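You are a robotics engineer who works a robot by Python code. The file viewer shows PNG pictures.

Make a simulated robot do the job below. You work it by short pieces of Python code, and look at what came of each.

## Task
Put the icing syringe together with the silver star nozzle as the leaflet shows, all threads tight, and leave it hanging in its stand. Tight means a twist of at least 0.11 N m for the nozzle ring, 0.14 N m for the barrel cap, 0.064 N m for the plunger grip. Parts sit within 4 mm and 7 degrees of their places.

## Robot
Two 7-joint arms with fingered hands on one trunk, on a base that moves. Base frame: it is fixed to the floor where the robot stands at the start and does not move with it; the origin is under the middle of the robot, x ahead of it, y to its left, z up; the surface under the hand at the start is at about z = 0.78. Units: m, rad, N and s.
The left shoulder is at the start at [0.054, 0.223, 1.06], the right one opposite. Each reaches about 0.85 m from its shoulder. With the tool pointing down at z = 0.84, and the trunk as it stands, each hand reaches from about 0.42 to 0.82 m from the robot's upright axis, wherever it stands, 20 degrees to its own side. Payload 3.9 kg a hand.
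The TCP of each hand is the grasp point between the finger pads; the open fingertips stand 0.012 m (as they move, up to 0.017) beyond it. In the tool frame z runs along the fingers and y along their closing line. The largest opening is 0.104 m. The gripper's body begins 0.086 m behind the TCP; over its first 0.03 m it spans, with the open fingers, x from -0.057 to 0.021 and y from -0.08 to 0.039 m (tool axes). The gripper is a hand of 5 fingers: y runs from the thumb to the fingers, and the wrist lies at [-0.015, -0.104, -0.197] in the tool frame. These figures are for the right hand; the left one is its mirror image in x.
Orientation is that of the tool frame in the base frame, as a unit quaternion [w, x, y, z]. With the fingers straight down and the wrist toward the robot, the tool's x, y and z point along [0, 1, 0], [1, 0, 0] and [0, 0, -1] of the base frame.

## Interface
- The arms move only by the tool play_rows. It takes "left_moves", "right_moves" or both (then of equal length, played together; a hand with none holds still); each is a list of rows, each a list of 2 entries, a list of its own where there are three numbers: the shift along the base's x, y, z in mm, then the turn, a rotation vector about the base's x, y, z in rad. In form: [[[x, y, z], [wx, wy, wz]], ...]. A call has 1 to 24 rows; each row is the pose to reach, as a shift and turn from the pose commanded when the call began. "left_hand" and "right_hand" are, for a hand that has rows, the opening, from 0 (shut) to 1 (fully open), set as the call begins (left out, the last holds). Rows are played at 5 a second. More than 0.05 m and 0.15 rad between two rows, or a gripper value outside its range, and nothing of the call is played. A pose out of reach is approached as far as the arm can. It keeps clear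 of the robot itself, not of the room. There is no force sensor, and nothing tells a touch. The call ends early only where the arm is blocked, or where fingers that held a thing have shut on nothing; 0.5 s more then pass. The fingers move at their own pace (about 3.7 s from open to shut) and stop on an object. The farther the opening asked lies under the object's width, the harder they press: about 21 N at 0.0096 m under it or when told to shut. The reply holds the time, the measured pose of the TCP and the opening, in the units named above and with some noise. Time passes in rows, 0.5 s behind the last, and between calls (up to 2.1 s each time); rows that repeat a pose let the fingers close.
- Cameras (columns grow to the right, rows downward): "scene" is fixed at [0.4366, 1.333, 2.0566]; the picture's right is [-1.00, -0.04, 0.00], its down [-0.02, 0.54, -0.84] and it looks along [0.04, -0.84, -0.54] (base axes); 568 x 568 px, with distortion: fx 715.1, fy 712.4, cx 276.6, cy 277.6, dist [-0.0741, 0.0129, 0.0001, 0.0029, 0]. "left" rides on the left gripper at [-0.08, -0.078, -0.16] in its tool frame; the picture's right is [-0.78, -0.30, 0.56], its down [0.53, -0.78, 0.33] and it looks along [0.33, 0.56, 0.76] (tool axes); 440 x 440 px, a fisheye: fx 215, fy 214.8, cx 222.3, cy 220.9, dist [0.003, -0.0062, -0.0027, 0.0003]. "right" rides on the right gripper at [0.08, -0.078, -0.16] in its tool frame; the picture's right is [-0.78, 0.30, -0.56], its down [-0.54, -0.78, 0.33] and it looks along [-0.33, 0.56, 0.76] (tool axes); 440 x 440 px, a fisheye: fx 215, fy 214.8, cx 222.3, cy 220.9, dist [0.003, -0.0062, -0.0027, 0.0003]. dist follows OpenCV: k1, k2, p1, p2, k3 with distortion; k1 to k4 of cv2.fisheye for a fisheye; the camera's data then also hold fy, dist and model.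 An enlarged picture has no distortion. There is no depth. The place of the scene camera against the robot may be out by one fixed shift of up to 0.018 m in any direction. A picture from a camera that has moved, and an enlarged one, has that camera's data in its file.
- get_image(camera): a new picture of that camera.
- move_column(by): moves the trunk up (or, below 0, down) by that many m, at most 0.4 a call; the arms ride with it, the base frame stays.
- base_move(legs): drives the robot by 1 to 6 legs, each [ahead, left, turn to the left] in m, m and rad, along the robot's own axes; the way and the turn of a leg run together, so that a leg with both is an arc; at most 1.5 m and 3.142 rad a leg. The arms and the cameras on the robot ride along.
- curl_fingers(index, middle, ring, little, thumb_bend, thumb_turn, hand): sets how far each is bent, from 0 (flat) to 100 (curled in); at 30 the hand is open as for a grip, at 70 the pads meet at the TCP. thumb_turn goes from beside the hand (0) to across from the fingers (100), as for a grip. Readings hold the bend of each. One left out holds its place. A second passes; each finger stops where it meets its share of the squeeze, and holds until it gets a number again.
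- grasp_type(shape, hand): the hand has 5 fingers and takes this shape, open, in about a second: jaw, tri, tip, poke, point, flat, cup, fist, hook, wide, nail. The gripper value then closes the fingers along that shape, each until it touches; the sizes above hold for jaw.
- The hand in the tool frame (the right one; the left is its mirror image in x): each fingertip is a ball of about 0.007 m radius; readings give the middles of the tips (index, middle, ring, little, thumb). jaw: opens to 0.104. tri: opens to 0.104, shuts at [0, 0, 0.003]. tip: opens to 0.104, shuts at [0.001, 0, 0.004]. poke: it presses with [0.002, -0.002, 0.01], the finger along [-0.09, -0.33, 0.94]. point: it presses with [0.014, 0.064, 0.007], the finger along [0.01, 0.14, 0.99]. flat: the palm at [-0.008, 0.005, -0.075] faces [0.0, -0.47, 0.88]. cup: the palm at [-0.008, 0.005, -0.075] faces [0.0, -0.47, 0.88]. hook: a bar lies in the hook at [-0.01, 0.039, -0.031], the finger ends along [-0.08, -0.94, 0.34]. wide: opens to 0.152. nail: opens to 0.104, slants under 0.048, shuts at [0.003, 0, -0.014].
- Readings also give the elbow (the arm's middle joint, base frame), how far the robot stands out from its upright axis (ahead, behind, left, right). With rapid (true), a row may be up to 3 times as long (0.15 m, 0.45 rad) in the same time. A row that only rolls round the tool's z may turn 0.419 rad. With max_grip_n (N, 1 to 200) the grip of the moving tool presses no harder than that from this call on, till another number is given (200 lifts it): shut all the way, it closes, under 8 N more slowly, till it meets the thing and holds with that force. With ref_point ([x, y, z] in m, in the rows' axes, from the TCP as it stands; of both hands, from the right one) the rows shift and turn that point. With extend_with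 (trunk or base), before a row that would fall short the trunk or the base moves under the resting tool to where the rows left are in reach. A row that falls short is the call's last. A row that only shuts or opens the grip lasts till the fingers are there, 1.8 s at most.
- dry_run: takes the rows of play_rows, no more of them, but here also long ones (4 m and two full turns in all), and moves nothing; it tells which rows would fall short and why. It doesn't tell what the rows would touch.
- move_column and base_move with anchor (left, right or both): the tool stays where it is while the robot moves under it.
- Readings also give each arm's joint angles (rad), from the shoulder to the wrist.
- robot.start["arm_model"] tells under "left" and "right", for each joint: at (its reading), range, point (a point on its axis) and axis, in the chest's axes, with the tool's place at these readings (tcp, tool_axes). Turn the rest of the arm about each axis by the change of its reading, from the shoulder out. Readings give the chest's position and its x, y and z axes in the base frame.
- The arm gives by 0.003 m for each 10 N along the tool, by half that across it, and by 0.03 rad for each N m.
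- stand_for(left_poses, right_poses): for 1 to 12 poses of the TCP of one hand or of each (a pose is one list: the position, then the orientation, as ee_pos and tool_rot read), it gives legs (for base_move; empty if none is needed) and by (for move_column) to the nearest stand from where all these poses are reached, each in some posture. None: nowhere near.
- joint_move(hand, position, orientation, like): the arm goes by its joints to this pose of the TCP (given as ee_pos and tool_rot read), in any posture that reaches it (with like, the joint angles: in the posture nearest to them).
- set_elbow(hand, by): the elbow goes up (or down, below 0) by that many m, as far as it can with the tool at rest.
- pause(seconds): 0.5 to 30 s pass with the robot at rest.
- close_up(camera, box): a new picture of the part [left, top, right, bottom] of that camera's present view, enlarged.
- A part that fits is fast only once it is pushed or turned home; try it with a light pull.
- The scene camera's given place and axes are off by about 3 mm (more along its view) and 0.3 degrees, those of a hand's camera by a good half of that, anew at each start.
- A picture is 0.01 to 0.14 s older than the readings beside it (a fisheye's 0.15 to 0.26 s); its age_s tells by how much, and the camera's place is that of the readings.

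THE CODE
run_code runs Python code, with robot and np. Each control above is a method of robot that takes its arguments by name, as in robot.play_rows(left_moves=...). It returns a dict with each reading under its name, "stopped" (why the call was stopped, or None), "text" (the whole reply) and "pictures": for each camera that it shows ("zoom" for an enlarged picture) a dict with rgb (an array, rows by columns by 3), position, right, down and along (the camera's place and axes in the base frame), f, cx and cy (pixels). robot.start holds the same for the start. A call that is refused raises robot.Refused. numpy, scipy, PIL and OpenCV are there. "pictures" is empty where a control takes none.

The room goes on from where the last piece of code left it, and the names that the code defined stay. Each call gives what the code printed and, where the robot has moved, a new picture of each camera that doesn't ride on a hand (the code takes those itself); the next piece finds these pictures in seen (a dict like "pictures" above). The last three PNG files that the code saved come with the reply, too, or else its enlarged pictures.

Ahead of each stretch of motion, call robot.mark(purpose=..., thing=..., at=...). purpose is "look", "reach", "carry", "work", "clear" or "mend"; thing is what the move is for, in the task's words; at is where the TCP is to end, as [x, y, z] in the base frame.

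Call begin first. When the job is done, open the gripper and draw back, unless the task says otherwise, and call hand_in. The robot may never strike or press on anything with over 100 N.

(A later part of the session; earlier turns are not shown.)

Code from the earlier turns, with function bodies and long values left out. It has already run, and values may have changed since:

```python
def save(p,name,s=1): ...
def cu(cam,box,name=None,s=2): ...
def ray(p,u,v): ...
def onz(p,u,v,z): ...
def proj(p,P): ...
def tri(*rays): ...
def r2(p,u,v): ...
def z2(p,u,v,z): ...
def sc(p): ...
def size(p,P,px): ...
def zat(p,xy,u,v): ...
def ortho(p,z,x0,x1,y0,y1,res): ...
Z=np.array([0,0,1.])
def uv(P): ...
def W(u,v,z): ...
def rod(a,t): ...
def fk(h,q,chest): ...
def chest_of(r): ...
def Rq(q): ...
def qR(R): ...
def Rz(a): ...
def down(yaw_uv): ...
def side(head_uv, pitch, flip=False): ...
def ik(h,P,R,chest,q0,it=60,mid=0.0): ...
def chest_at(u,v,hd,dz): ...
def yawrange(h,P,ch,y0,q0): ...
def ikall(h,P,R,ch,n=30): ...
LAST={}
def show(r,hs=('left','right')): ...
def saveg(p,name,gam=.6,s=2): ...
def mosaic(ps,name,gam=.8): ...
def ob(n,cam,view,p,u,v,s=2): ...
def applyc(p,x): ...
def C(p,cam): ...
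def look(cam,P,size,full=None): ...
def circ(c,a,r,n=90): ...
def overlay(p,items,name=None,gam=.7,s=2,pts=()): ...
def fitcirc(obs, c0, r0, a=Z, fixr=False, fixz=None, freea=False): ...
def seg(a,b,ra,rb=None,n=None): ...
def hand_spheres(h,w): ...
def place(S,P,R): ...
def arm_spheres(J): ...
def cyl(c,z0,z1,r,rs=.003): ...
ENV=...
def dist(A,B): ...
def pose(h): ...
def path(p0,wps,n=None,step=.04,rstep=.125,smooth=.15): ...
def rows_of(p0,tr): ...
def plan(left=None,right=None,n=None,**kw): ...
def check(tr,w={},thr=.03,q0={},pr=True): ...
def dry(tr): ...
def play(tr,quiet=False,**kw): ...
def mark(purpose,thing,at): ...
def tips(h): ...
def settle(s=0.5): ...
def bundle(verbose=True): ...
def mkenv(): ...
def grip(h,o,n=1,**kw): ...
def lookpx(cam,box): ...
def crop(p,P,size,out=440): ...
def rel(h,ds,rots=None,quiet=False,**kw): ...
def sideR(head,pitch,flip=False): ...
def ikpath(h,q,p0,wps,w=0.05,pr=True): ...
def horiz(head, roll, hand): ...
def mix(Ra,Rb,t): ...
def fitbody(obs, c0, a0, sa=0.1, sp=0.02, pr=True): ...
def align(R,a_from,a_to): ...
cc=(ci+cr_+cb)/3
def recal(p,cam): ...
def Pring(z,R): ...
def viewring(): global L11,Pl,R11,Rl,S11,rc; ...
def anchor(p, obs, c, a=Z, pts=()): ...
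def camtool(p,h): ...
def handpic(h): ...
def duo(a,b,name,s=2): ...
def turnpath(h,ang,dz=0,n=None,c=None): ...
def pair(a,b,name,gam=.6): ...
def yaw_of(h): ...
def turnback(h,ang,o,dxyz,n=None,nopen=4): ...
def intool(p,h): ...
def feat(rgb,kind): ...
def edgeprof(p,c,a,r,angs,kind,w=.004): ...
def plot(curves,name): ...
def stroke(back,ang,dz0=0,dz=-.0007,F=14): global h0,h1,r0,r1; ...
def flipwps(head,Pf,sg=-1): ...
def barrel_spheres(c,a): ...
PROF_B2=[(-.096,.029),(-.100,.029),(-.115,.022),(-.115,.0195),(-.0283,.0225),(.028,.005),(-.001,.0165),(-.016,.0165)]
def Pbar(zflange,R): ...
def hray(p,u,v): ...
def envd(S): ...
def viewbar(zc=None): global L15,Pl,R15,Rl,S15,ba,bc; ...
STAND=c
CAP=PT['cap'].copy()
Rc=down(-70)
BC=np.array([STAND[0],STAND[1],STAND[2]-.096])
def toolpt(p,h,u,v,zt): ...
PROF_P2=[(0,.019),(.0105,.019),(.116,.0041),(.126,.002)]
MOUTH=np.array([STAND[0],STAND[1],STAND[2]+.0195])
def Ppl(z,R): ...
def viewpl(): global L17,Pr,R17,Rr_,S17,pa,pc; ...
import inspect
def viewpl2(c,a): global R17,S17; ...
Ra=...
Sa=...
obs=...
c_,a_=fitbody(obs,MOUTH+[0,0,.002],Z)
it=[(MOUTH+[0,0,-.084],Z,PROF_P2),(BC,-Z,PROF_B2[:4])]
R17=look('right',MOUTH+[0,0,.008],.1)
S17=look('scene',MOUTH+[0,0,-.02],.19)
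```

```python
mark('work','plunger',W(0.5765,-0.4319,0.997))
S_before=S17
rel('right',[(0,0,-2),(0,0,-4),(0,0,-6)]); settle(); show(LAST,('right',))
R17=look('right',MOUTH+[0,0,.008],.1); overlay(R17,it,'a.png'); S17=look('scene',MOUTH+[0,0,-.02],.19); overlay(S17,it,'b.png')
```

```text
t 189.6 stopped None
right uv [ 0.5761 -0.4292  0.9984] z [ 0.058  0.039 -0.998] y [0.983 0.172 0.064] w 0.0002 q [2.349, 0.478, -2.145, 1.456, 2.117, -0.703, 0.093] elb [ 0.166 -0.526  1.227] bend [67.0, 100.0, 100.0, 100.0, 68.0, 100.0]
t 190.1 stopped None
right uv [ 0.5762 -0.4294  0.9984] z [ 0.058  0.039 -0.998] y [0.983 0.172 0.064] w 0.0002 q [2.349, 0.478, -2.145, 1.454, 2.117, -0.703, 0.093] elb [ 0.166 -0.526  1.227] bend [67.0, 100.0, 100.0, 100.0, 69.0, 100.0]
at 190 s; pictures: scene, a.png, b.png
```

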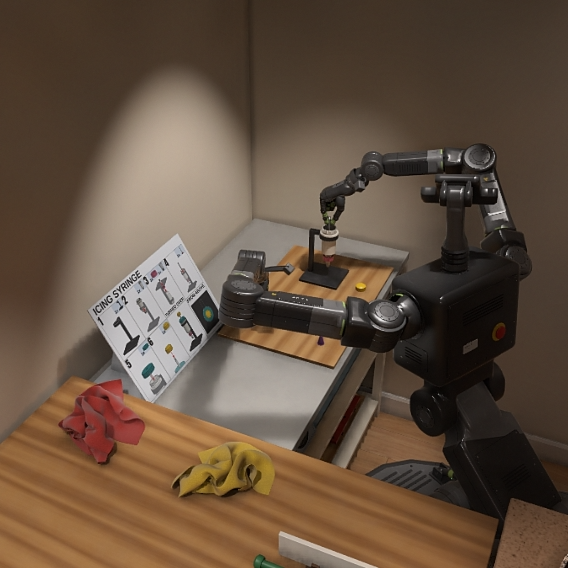

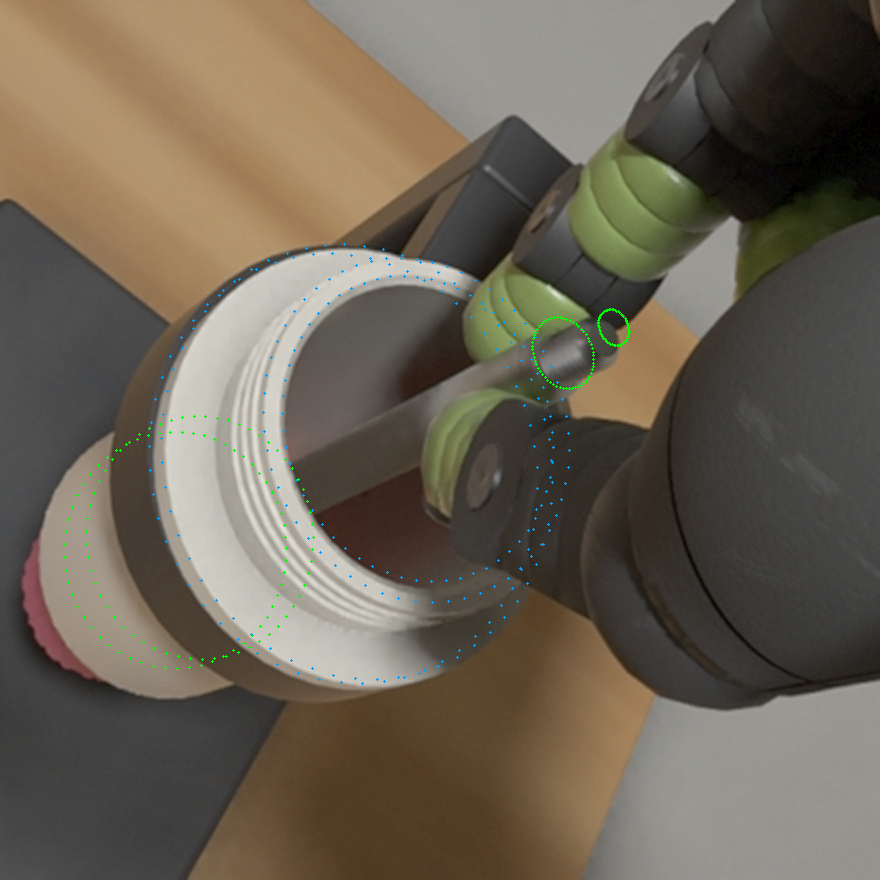

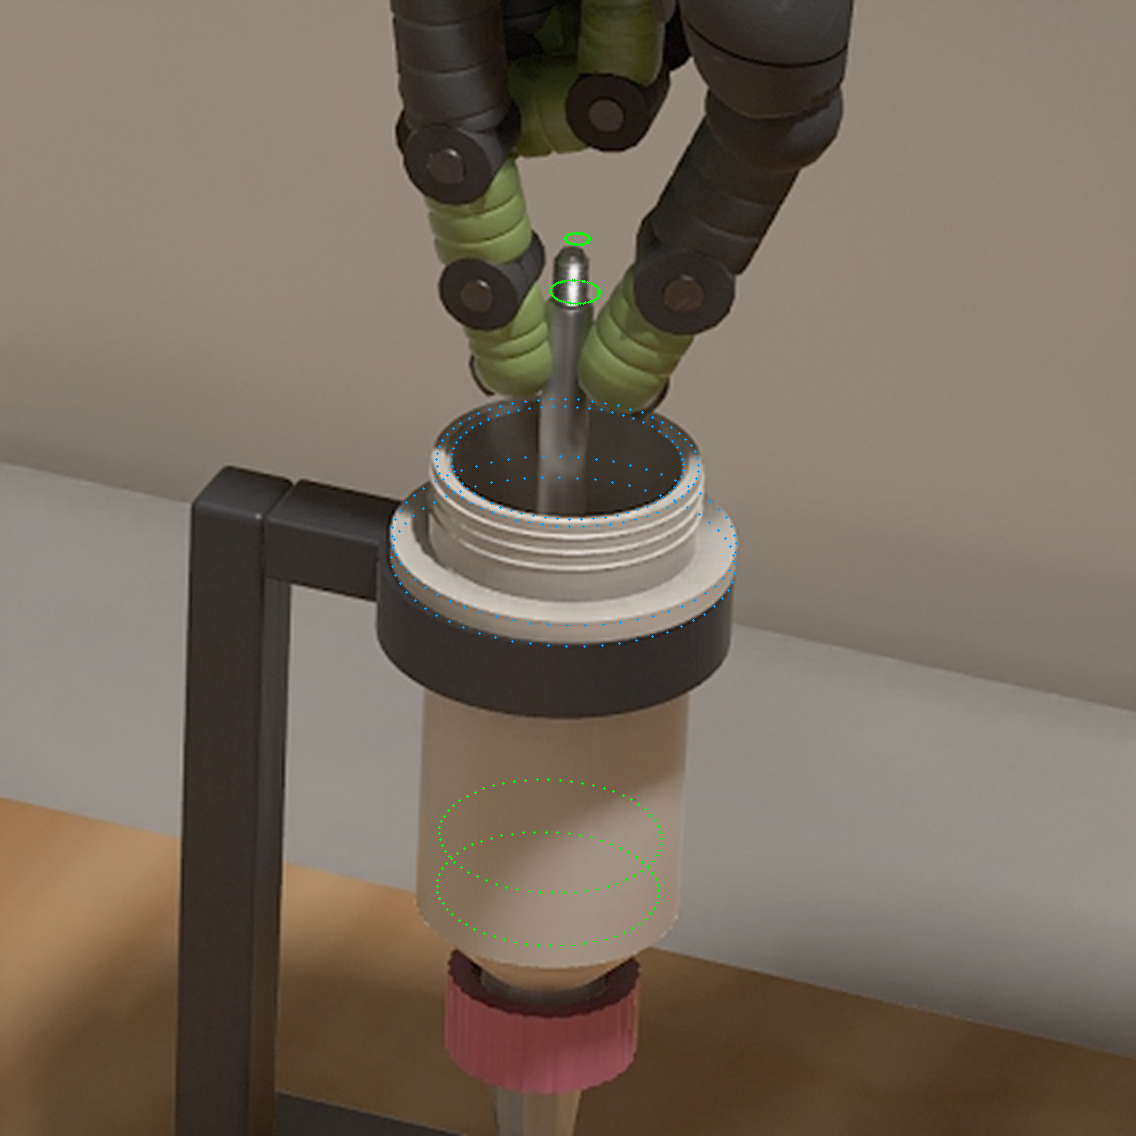

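```python
PROF_C=[(0,0.028),(-0.0165,0.028),(0,0.005)]
L18=look('left',CAP,.13); overlay(L18,[(CAP,Z,PROF_C)],'a.png',pts=list(tips('left')))
print(uv(pose('left')[0]),[uv(t) for t in tips('left')]); show(LAST,('left','right'))
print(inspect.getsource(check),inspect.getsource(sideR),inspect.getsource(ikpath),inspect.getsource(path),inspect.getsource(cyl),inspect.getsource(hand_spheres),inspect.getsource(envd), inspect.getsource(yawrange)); print({k:np.shape(v) for k,v in ENV.items()})
```

```text
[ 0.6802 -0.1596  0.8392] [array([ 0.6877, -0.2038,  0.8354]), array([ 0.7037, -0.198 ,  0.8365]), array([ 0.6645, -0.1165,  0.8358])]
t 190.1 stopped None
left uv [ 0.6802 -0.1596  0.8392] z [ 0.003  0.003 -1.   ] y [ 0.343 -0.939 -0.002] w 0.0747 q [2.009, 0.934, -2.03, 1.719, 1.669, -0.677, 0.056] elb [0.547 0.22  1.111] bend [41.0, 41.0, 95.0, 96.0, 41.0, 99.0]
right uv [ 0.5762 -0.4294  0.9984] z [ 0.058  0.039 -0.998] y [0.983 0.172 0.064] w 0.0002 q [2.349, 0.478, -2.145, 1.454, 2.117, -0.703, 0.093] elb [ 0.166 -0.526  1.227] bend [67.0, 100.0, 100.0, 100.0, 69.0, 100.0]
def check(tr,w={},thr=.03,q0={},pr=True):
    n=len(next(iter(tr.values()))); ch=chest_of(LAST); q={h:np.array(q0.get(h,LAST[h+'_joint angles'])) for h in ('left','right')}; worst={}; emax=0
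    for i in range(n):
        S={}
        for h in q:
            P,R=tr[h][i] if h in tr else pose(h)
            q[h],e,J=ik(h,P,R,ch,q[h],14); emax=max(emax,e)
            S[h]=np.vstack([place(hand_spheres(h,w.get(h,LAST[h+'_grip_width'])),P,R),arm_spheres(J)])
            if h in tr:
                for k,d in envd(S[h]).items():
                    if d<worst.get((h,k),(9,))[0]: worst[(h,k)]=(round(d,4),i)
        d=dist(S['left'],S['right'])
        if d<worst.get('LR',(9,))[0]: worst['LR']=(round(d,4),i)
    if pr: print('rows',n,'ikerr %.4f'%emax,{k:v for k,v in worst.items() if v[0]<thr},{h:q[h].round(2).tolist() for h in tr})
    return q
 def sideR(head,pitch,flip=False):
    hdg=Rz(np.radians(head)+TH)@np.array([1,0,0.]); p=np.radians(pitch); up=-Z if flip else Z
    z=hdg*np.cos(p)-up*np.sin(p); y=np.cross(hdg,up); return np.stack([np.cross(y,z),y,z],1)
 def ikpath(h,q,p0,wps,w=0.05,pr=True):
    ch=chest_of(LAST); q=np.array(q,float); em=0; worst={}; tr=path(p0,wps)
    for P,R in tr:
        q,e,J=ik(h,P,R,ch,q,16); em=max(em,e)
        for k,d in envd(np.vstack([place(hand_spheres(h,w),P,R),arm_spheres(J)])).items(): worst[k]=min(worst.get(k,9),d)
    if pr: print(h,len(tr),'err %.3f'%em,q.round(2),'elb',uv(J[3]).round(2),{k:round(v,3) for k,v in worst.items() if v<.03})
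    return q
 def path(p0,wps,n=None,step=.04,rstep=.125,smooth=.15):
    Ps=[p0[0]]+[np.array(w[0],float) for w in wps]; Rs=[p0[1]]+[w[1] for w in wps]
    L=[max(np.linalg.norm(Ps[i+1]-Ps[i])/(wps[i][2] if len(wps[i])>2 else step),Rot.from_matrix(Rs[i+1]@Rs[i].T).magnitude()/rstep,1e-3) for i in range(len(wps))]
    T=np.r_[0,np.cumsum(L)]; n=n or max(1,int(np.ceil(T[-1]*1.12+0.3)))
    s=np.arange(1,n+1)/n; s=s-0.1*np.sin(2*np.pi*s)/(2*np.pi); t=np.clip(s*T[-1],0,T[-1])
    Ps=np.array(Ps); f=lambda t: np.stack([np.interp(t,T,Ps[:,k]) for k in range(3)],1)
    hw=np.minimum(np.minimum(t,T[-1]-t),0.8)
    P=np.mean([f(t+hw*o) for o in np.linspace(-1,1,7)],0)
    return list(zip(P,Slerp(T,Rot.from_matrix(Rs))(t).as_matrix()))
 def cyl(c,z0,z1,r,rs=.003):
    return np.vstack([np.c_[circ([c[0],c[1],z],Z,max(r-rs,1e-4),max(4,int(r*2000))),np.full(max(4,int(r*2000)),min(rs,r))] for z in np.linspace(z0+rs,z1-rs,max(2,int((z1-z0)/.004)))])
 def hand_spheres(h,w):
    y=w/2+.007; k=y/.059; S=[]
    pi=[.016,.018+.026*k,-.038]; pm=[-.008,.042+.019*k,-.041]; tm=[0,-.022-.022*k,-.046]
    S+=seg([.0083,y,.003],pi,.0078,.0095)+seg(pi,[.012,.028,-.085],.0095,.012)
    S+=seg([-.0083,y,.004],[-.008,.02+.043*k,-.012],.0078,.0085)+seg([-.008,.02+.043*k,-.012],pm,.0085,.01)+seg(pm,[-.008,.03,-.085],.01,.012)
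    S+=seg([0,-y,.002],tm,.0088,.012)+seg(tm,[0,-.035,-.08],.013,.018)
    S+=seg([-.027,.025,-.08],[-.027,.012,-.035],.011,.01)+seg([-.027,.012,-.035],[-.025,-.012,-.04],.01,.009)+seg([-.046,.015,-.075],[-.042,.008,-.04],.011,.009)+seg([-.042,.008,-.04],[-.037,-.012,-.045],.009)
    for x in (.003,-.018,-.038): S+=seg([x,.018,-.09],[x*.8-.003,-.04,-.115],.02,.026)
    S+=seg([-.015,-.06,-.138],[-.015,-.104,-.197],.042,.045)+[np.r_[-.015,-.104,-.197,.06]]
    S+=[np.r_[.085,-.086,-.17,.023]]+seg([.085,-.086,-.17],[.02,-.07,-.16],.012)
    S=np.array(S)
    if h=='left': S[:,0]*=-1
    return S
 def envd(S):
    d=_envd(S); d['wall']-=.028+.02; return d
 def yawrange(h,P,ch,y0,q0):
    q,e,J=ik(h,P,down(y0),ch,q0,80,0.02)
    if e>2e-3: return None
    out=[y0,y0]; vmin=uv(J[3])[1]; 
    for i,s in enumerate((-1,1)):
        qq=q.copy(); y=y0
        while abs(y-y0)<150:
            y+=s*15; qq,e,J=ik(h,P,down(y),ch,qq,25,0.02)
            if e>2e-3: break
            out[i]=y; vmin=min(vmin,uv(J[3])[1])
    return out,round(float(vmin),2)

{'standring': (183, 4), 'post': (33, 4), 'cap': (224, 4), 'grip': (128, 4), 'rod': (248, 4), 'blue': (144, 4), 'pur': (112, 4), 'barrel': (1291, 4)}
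at 190 s; pictures: a.png
```

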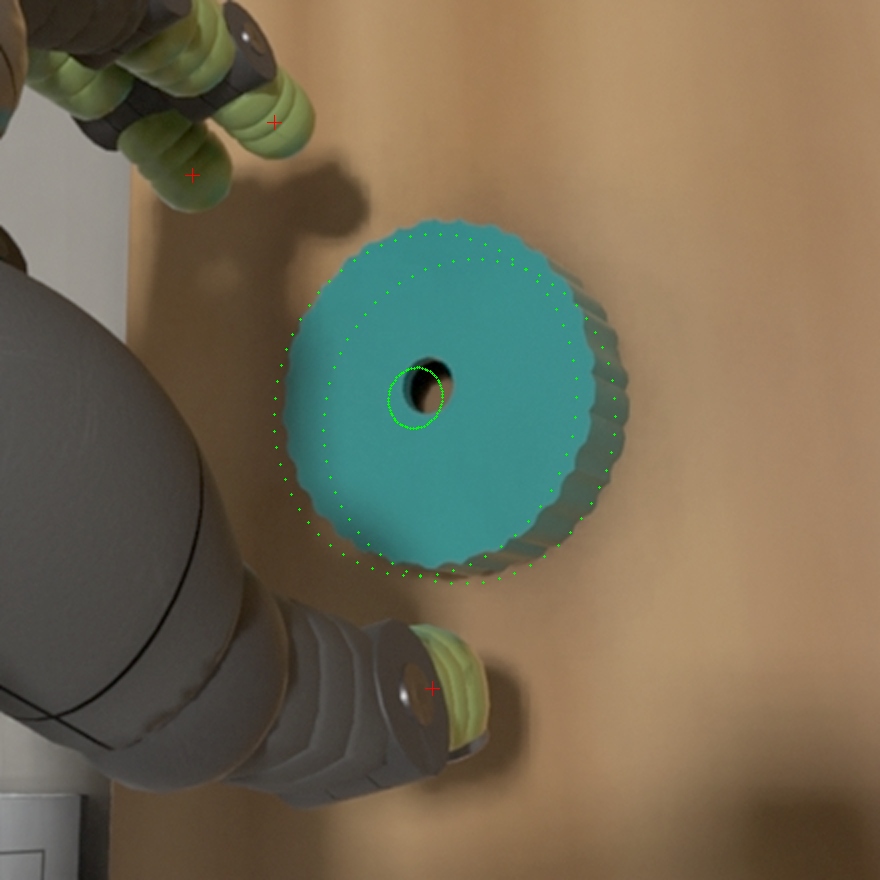

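```python
top=[(283,400),(440,220),(596,385),(430,568),(345,262),(555,275),(540,508),(330,523)]
c_,a_=fitbody([(L18,0,0.028,top),(L18,0,0.0046,[(404,388),(453,382),(430,356),(428,413)])],CAP,Z,sa=1e-3)
c2_,a_=fitbody([(L18,0,0.028,top),(L18,0,0.0046,[(404,388),(453,382),(430,356),(428,413)])],W(.6788,-.1616,.8065),Z,sa=1e-3,sp=[.02,.02,1e-5])
for hh in (.013,.014,.015,.016): print(hh,(proj(L18,circ(c_-hh*Z,Z,.028,200))[:,0].max()+.5)*2-.5)
ENV['rod']=cyl(STAND,0.975,1.019,.004)
qr=LAST['right_joint angles']; P0,R0=pose('right')
for hd,pt in [(45,8),(55,8),(55,15),(65,8),(65,15),(75,10)]:
    Rs=sideR(hd,pt); G=W(.5744,-.4295,.920)-Rs[:,2]*.003
    print(hd,pt,end=' '); ikpath('right',qr,(P0,R0),[(P0+W(-.005,-.045,.02),mix(R0,Rs,.25)),(G-Rs[:,2]*.075+Z*.03,mix(R0,Rs,.8)),(G-Rs[:,2]*.055,Rs),(G,Rs,.02)],.062)
```

```text
c [ 0.6752 -0.1627  0.8105] a [-0. -0.  1.] rms px 2.0 mean -0.0
c [ 0.677  -0.1636  0.8065] a [-0.  0.  1.] rms px 3.4 mean 2.3
0.013 622.9495591966563
0.014 625.1777523949735
0.015 627.389805774642
0.016 629.5858940649313
45 8 right 18 err 0.000 [ 0.86  0.74 -0.79  1.81  0.72 -0.35  1.76] elb [ 0.07 -0.55  0.88] {'standring': 0.007, 'post': 0.018, 'rod': 0.022, 'barrel': 0.007}
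55 8 right 18 err 0.000 [ 1.09  0.83 -1.08  1.67  1.79 -0.18  0.86] elb [ 0.07 -0.58  0.93] {'standring': 0.007, 'post': 0.013, 'rod': 0.022, 'barrel': 0.007}
55 15 right 17 err 0.000 [ 1.42  0.89 -1.48  1.7   1.51 -0.09  1.26] elb [ 0.08 -0.6   1.  ] {'standring': 0.005, 'post': 0.013, 'rod': 0.022, 'barrel': 0.007}
65 8 right 17 err 0.000 [ 0.92  0.64 -0.67  1.5   1.93 -0.62  0.5 ] elb [ 0.1  -0.54  0.88] {'standring': 0.007, 'post': 0.009, 'rod': 0.022, 'barrel': 0.007, 'wall': 0.02}
65 15 right 16 err 0.000 [ 1.07  0.73 -0.88  1.53  1.92 -0.55  0.57] elb [ 0.1  -0.57  0.92] {'standring': 0.005, 'post': 0.009, 'rod': 0.022, 'barrel': 0.007, 'wall': 0.028}
75 10 right 17 err 0.000 [ 0.96  0.52 -0.55  1.31  1.95 -0.94  0.35] elb [ 0.13 -0.52  0.87] {'standring': 0.006, 'post': 0.006, 'rod': 0.022, 'barrel': 0.007, 'wall': -0.005}
at 190 s; pictures: none, as the robot has not moved
```

```python
Pl,Rl=pose('left'); pt_=intool(L18,'left')
ct,at=fitbody([(pt_,0,0.0283,top),(pt_,0,0.0046,[(404,388),(453,382),(430,356),(428,413)])],Rl.T@(CAP-Pl),Rl.T@Z,sa=1e-3,pr=False)
print(ct.round(4),uv(Pl+Rl@ct), [ (Rl.T@(t-Pl)).round(4) for t in tips('left')])
Rs=sideR(55,10); G=W(.5744,-.4295,.920)-Rs[:,2]*.003
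wr=[(P0+W(-.005,-.045,.02),mix(R0,Rs,.25)),(G-Rs[:,2]*.08+Z*.04,mix(R0,Rs,.75))]
tr=plan(right=wr); check(tr,{'right':.03}); dry(tr)
```

```text
[-0.005   0.0031  0.0307] [ 0.6767 -0.1641  0.8085] [array([-0.0082,  0.0441,  0.0037]), array([0.0089, 0.0441, 0.0026]), array([ 0.    , -0.0459,  0.0035])]
rows 11 ikerr 0.0000 {('right', 'rod'): (0.0096, 0), ('right', 'barrel'): (0.0132, 0)} {'right': [1.47, 1.01, -1.27, 1.61, 2.14, -0.53, 0.42]}
every row is in reach
right fingertips at the last pose, as now bent (base frame): [[0.311, -0.661, 0.971], [0.259, -0.694, 0.991], [0.247, -0.703, 0.98], [0.24, -0.709, 0.972], [0.297, -0.651, 0.969]]
at 190 s; pictures: scene
```

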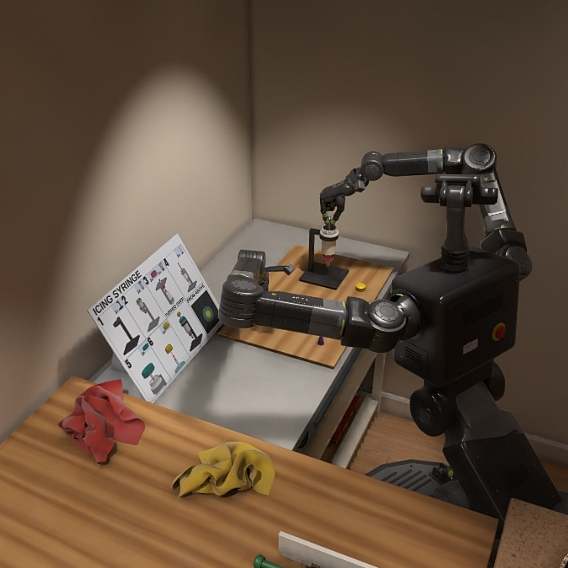

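```python
CAP=Pl+Rl@ct; Pc=CAP-Rc@np.array([0.0003,-0.0005,-0.003])
wr=[(P0+W(.004,-.045,.02),mix(R0,Rs,.2)),(G-Rs[:,2]*.08+Z*.04,mix(R0,Rs,.75))]
tr_r=[(P0,R0)]*3+[(P0+Z*.002,R0)]+path((P0+Z*.002,R0),wr)
tr={'right':tr_r,'left':path((Pl,Rl),[(Pc+Z*.018,Rc),(Pc,Rc)],n=len(tr_r))}
check(tr,{'right':.03})
mark('clear','plunger',wr[-1][0])
play(tr,right_hand=0.45)
mark('reach','barrel',G)
r=robot.grasp_type(shape='tri',hand='right'); show(r,('right','left'))
L18=look('left',CAP,.12); overlay(L18,[(CAP,Z,PROF_C)],'a.png',pts=list(tips('left')))
R18=look('right',MOUTH-Z*.03,.17); overlay(R18,[(MOUTH-Z*.0865,Z,PROF_P2),(BC,-Z,PROF_B2)],'b.png')
```

```text
rows 15 ikerr 0.0000 {('left', 'cap'): (0.0047, 14), ('left', 'table'): (0.002, 14), ('right', 'standring'): (0.028, 2), ('right', 'rod'): (0.0073, 2), ('right', 'barrel'): (0.0082, 0)} {'right': [1.42, 1.0, -1.19, 1.61, 2.08, -0.56, 0.45], 'left': [1.58, 0.95, -1.54, 1.7, 1.42, -0.85, 0.08]}
t 194.3 stopped None
right uv [ 0.5279 -0.4962  0.9722] z [ 0.417  0.772 -0.48 ] y [ 0.902 -0.416  0.115] w 0.0479 q [1.737, 1.023, -1.642, 1.613, 2.456, -0.415, 0.209] elb [ 0.046 -0.609  1.063] bend [51.0, 93.0, 95.0, 96.0, 51.0, 100.0]
left uv [ 0.6764 -0.1659  0.804 ] z [ 0.004  0.001 -1.   ] y [ 0.343 -0.939 -0.   ] w 0.0746 q [1.951, 0.904, -2.07, 1.709, 1.6, -0.592, 0.103] elb [0.555 0.208 1.1  ] bend [41.0, 41.0, 95.0, 96.0, 41.0, 99.0]
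 err mm [ 0.4  0.3 -2.2] mrad [1. 3. 5.]
 err mm [-0.2 -1.2 -1.5] mrad [ 1. -4.  1.]
t 195.2 stopped None
right uv [ 0.5279 -0.4963  0.9724] z [ 0.417  0.772 -0.48 ] y [ 0.902 -0.416  0.115] w 0.0963 q [1.737, 1.023, -1.642, 1.613, 2.456, -0.415, 0.209] elb [ 0.046 -0.609  1.063] bend [31.0, 32.0, 95.0, 96.0, 34.0, 97.0]
left uv [ 0.6763 -0.1657  0.8039] z [ 0.004  0.001 -1.   ] y [ 0.343 -0.939 -0.   ] w 0.0749 q [1.951, 0.904, -2.07, 1.71, 1.6, -0.592, 0.103] elb [0.555 0.208 1.1  ] bend [41.0, 41.0, 95.0, 96.0, 41.0, 99.0]
at 197 s; pictures: scene, a.png, b.png
```

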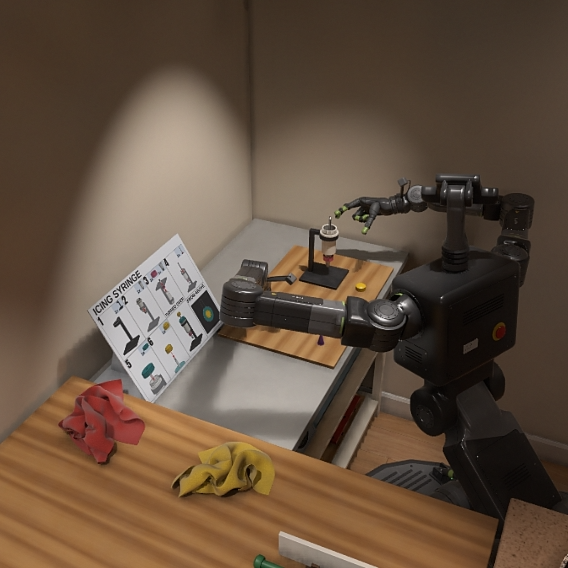

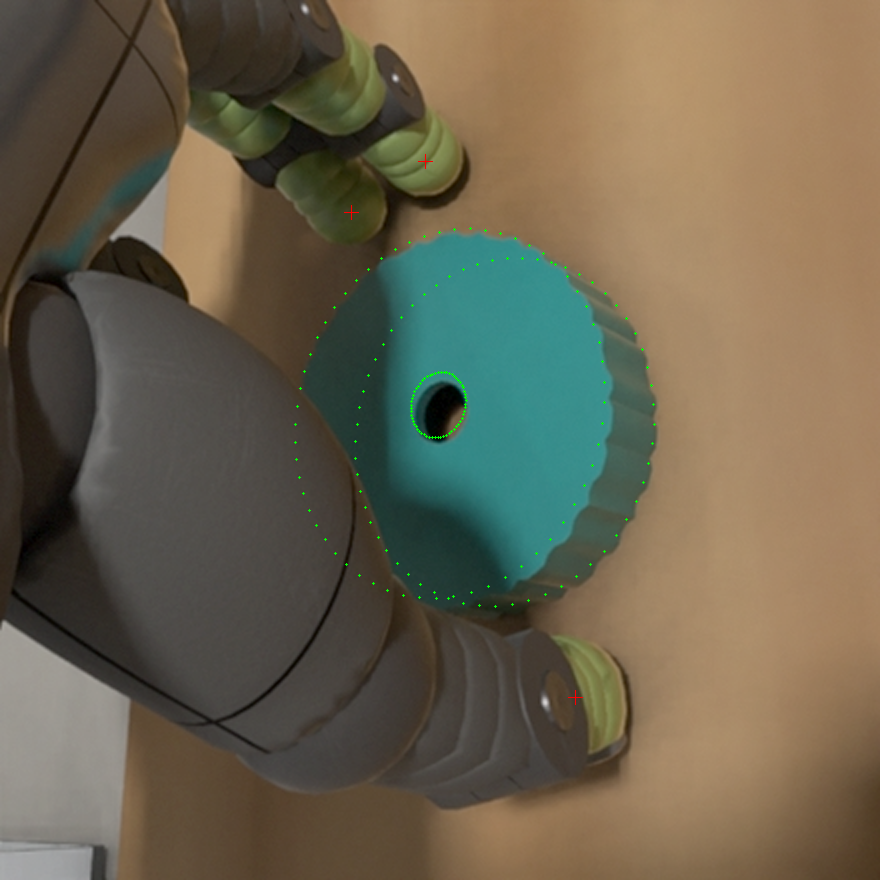

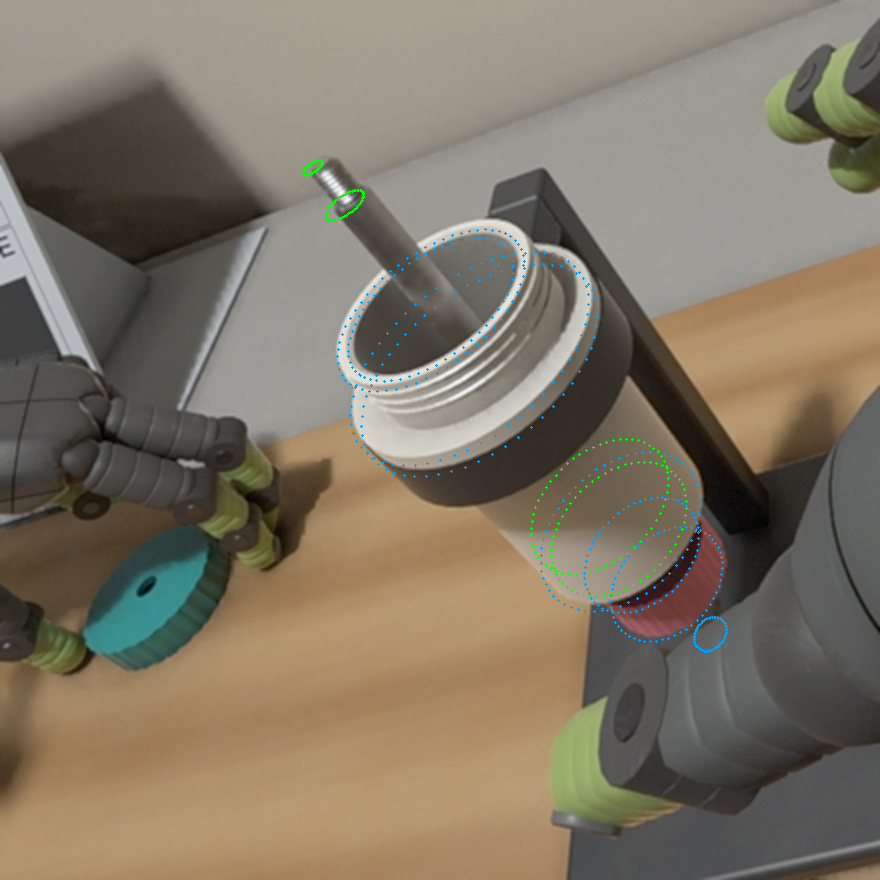

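```python
Pl,Rl=pose('left')
tr_r=path(pose('right'),[(G-Rs[:,2]*.055,Rs,.02),(G,Rs,.013)])
tr={'right':tr_r,'left':[(Pl+W(0,.0012,.0012),Rl)]*len(tr_r)}
check(tr,{'right':.062})
play(tr,right_hand=0.58,left_hand=0,max_grip_n=12); settle()
show(LAST,('left',)); print(LAST['left_fingertips'])
L18=look('left',CAP,.12); overlay(L18,[(CAP,Z,PROF_C)],'a.png',pts=list(tips('left')))
R18=look('right',MOUTH-Z*.04,.15); overlay(R18,[(MOUTH-Z*.0865,Z,PROF_P2[2:]),(BC,-Z,PROF_B2)],'b.png',pts=list(tips('right')))
S18=look('scene',MOUTH+[0,0,-.04],.19); overlay(S18,[(MOUTH-Z*.0865,Z,PROF_P2[2:])],'c.png',pts=list(tips('right')))
```

```text
rows 9 ikerr 0.0000 {('left', 'cap'): (0.005, 8), ('left', 'table'): (0.0016, 0), ('right', 'standring'): (0.0065, 8), ('right', 'post'): (0.0132, 8), ('right', 'barrel'): (0.0067, 8)} {'right': [1.27, 0.87, -1.32, 1.68, 1.91, -0.08, 0.82], 'left': [1.65, 0.95, -1.64, 1.71, 1.44, -0.8, 0.09]}
t 201.7 stopped None
right uv [ 0.5732 -0.4326  0.9187] z [ 0.564  0.807 -0.174] y [ 0.82  -0.572  0.003] w 0.0598 q [1.335, 0.876, -1.415, 1.681, 2.381, -0.037, 0.386] elb [ 0.078 -0.597  0.978] bend [46.0, 47.0, 95.0, 96.0, 48.0, 100.0]
left uv [ 0.6775 -0.1637  0.8044] z [ 0.003  0.003 -1.   ] y [ 0.343 -0.939 -0.002] w 0.0486 q [1.951, 0.906, -2.07, 1.71, 1.602, -0.593, 0.099] elb [0.553 0.208 1.099] bend [51.0, 51.0, 100.0, 100.0, 52.0, 100.0]
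 err mm [ 0.5 -0.7 -1.8] mrad [-2. -2.  2.]
 err mm [ 1.1  0.8 -0.7] mrad [2. 1. 0.]
t 202.2 stopped None
left uv [ 0.6775 -0.1637  0.8044] z [ 0.003  0.003 -1.   ] y [ 0.343 -0.939 -0.002] w 0.0486 q [1.951, 0.906, -2.07, 1.71, 1.602, -0.595, 0.099] elb [0.553 0.208 1.099] bend [51.0, 51.0, 100.0, 100.0, 52.0, 100.0]
[[-0.0095, 0.0316, 0.0035], [0.0095, 0.0311, 0.0037], [0.024, -0.0043, -0.0665], [0.0364, -0.0058, -0.0716], [-0.0001, -0.0342, 0.0035]]
at 202 s; pictures: scene, a.png, b.png, c.png
```

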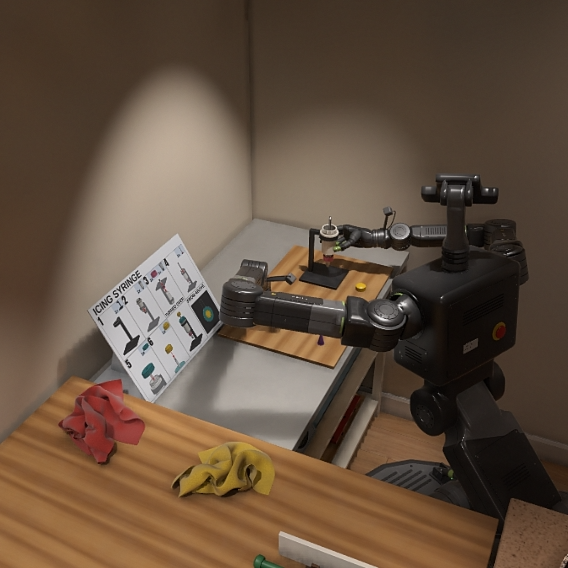

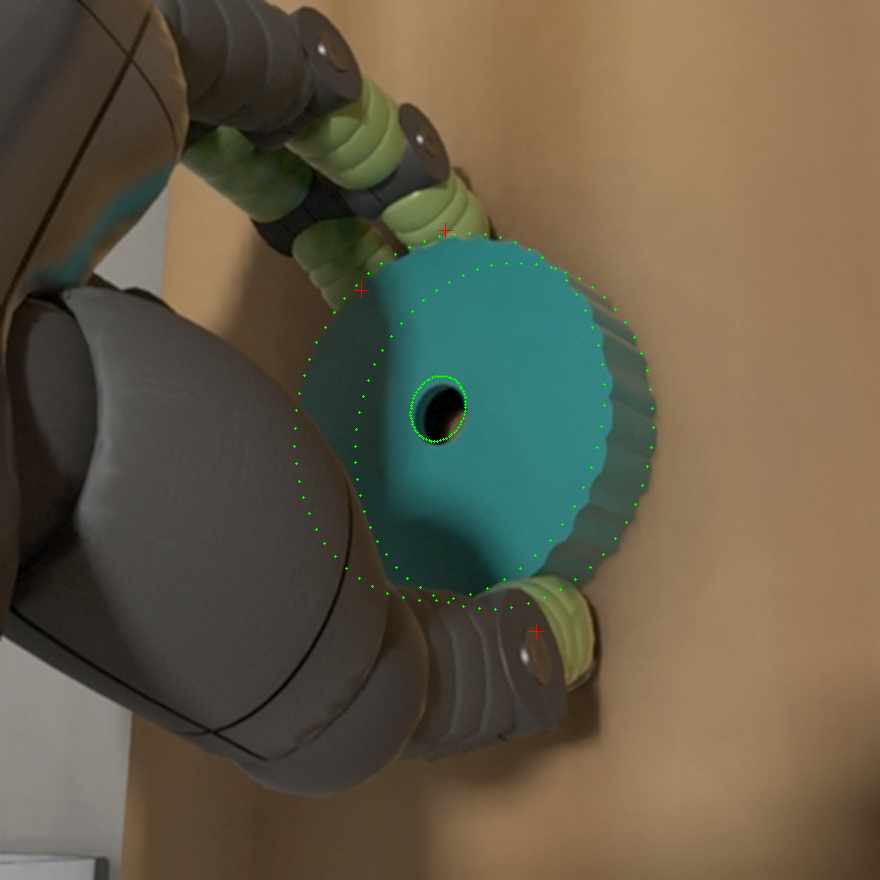

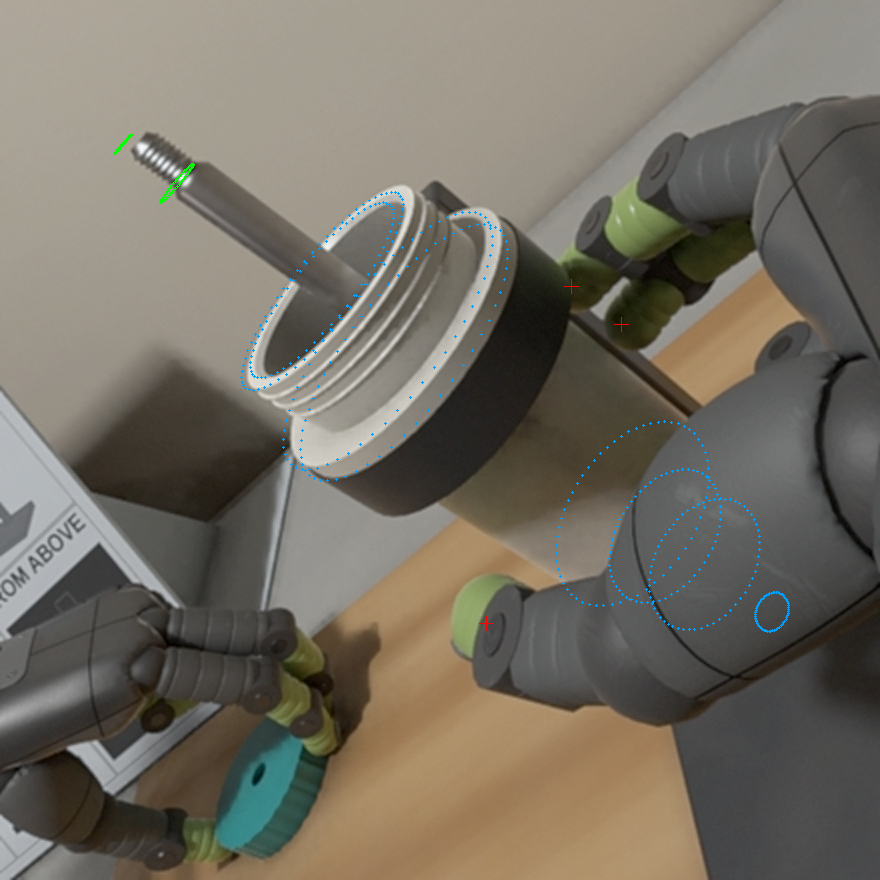

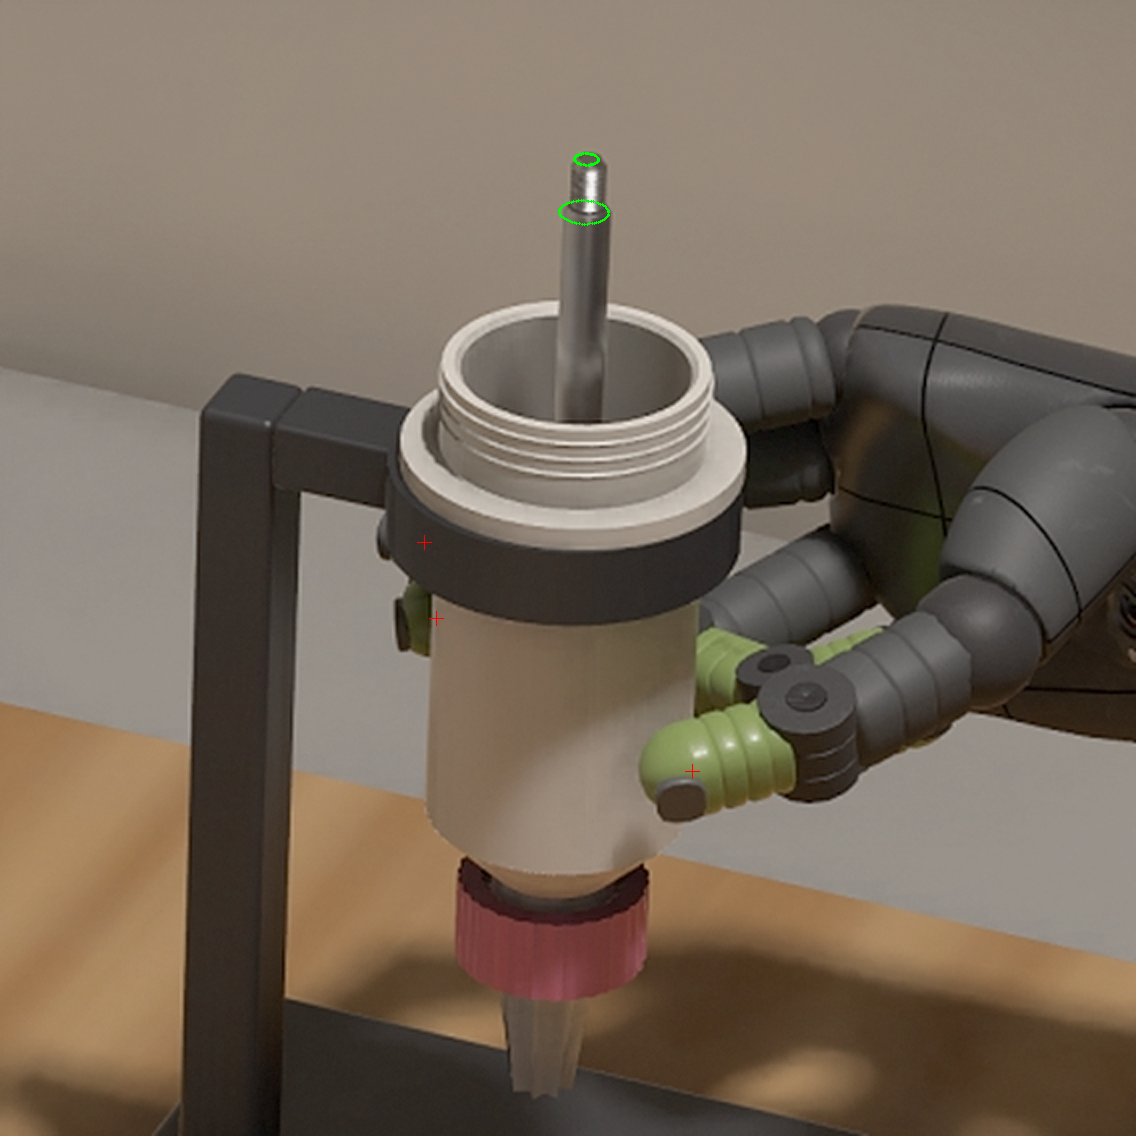

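```python
Pr,Rr_=pose('right'); q_=intool(R18,'right')
obs=[(q_,0,0.0222,[(247,372),(402,186),(418,205),(262,390)]),(q_,0,0.0195,[(262,365),(392,202)]),(q_,-0.015,0.029,[(290,440),(480,208),(503,240),(322,466)])]
cb,ab=fitbody(obs,Rr_.T@(MOUTH-Pr),Rr_.T@Z,sa=1e-3,pr=False); print('axis at x=0',(cb-ab*cb[0]/ab[0]).round(4),uv(Pr+Rr_@cb)); print(LAST['right_fingertips'])
overlay(q_,[(cb,ab,[(0,.0222),(0,.0195),(-.015,.029),(-.06,.0225),(-.05,.0225),(.04,.002),(.029,.0041)])],'a.png')
Pl,Rl=pose('left'); pt_=intool(L18,'left')
ct,at=fitbody([(pt_,0,0.0283,[(301,390),(460,237),(612,400),(545,262),(600,320),(590,500),(545,563),(345,305)]),(pt_,0,0.0046,[(415,417),(466,410),(444,384),(436,444)]),(pt_,-.016,.0283,[(657,425),(615,553),(635,333)])],Rl.T@(CAP-Pl),Rl.T@Z,sa=1e-3,pr=False); print(ct.round(4),uv(Pl+Rl@ct))
cap_in_L=(ct,Rl.T@Z)
print(yawrange('left',W(.5744,-.4295,.98),chest_of(LAST),-55,np.array(LAST['left_joint angles'])))
```

```text
axis at x=0 [ 0.     -0.0021  0.0012] [ 0.572  -0.4305  0.9779]
[[0.0077, 0.0386, 0.0046], [-0.008, 0.0377, 0.0047], [-0.0251, -0.0062, -0.0553], [-0.0371, -0.0073, -0.0622], [0.0, -0.0382, 0.0025]]
[-0.0002 -0.0001 -0.0046] [ 0.6772 -0.1637  0.809 ]
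([-130, 20], -0.15)
at 202 s; pictures: a.png
```

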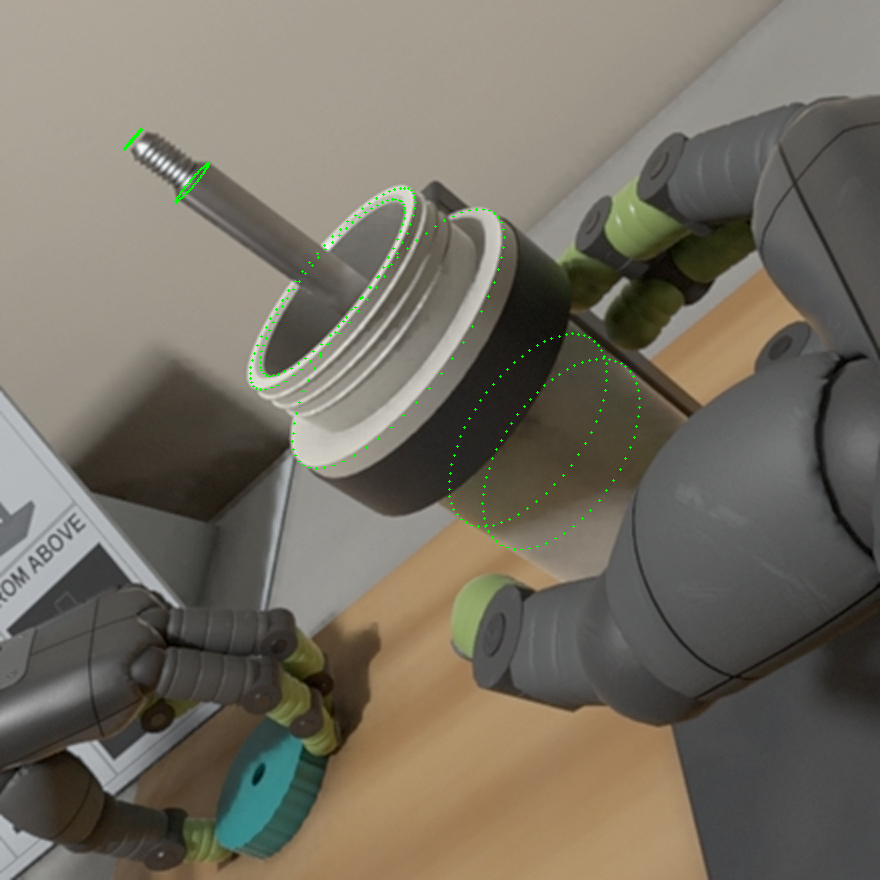

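```python
ENV.pop('cap',None)
def Pcap(z,R): return np.r_[MOUTH[:2],z]-R@cap_in_L[0]
Rk=down(12); Rk=align(Rk,Rk@cap_in_L[1],Z)
wl=[(Pl+Z*.03,Rl,.02),(W(.66,-.21,.96),mix(Rl,Rk,.4)),(W(.60,-.36,1.07),mix(Rl,Rk,.85)),(Pcap(1.062,Rk),Rk,.03),(Pcap(1.042,Rk),Rk,.012)]
tl=path((Pl,Rl),wl); Gr=Pr+Rr_@np.array([0,-.0018,-.0012])
tr={'left':tl,'right':[(Gr,Rr_)]*len(tl)}
check(tr); dry(tr)
```

```text
rows 18 ikerr 0.0000 {('left', 'rod'): (0.0241, 17), ('left', 'table'): (0.0163, 0), ('right', 'standring'): (0.0068, 0), ('right', 'post'): (0.0147, 0), ('right', 'barrel'): (0.0055, 0)} {'left': [2.16, -0.32, -1.79, 0.64, 1.46, -1.74, 1.58], 'right': [1.16, 0.85, -1.17, 1.68, 1.74, -0.16, 0.93]}
every row is in reach
left fingertips at the last pose, as now bent (base frame): [[0.399, -0.627, 1.035], [0.402, -0.61, 1.035], [0.371, -0.588, 1.105], [0.372, -0.576, 1.11], [0.337, -0.607, 1.036]]
right fingertips at the last pose, as now bent (base frame): [[0.391, -0.645, 0.927], [0.388, -0.645, 0.91], [0.313, -0.642, 0.904], [0.305, -0.646, 0.894], [0.348, -0.582, 0.919]]
at 202 s; pictures: scene
```

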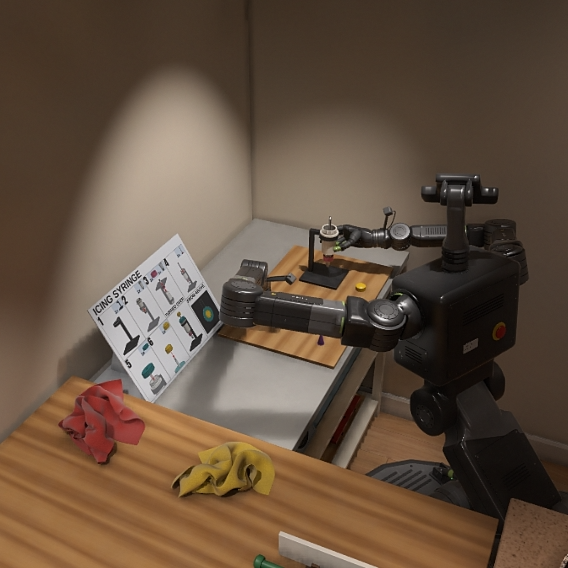

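```python
Rk=down(6); Rk=align(Rk,Rk@cap_in_L[1],Z)
wl=[(Pl+Z*.03,Rl,.02),(W(.66,-.21,.96),mix(Rl,Rk,.4)),(W(.60,-.36,1.07),mix(Rl,Rk,.85)),(Pcap(1.062,Rk),Rk,.03),(Pcap(1.040,Rk),Rk,.012)]
tl=path((Pl,Rl),wl); tr={'left':tl,'right':[(Gr,Rr_)]*len(tl)}
mark('carry','barrel cap',wl[-1][0])
play(tr,right_hand=0,max_grip_n=16); settle(); print(LAST['left_fingertips'],LAST['right_fingertips'])
PROF_C=[(0,0.0283),(-0.016,0.0283),(0,0.0046)]; PROF_M=[(0,.0222),(-.015,.029),(.04,.002),(.029,.0041)]
def viewcap():
    global L19,R19,S19,cc,ca
    Pl,Rl=pose('left'); cc,ca=Pl+Rl@cap_in_L[0],Rl@cap_in_L[1]; it=[(cc,ca,PROF_C),(MOUTH,Z,PROF_M)]; m=MOUTH+Z*.018
    L19=look('left',(cc+MOUTH)/2,.1); overlay(L19,it,'a.png'); R19=look('right',m,.11); overlay(R19,it,'b.png'); S19=look('scene',m,.15); overlay(S19,it,'c.png')
viewcap()
```

```text
t 207.0 stopped None
left uv [ 0.5728 -0.4303  1.0368] z [-0.001 -0.002 -1.   ] y [ 0.995  0.103 -0.001] w 0.0482 q [2.175, -0.23, -1.756, 0.808, 1.433, -1.698, 1.578] elb [ 0.442 -0.123  1.197] bend [52.0, 52.0, 100.0, 100.0, 52.0, 100.0]
right uv [ 0.5712 -0.435   0.9175] z [ 0.564  0.807 -0.173] y [ 0.82  -0.572  0.003] w 0.0364 q [1.337, 0.883, -1.421, 1.689, 2.379, -0.033, 0.389] elb [ 0.077 -0.592  0.982] bend [55.0, 55.0, 100.0, 100.0, 55.0, 100.0]
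 err mm [-1.8 -1.   1.4] mrad [-5. -1. -2.]
 err mm [ 0.3 -2.3 -1.5] mrad [ 1. -1. -0.]
[[-0.0095, 0.0316, 0.0035], [0.0095, 0.0311, 0.0037], [0.024, -0.0043, -0.0665], [0.0364, -0.0058, -0.0716], [-0.0001, -0.0342, 0.0035]] [[0.0091, 0.0265, 0.0036], [-0.0074, 0.0262, 0.0042], [-0.0245, -0.0049, -0.0647], [-0.0362, -0.0049, -0.0698], [0.0011, -0.0262, 0.003]]
at 207 s; pictures: scene, a.png, b.png, c.png
```

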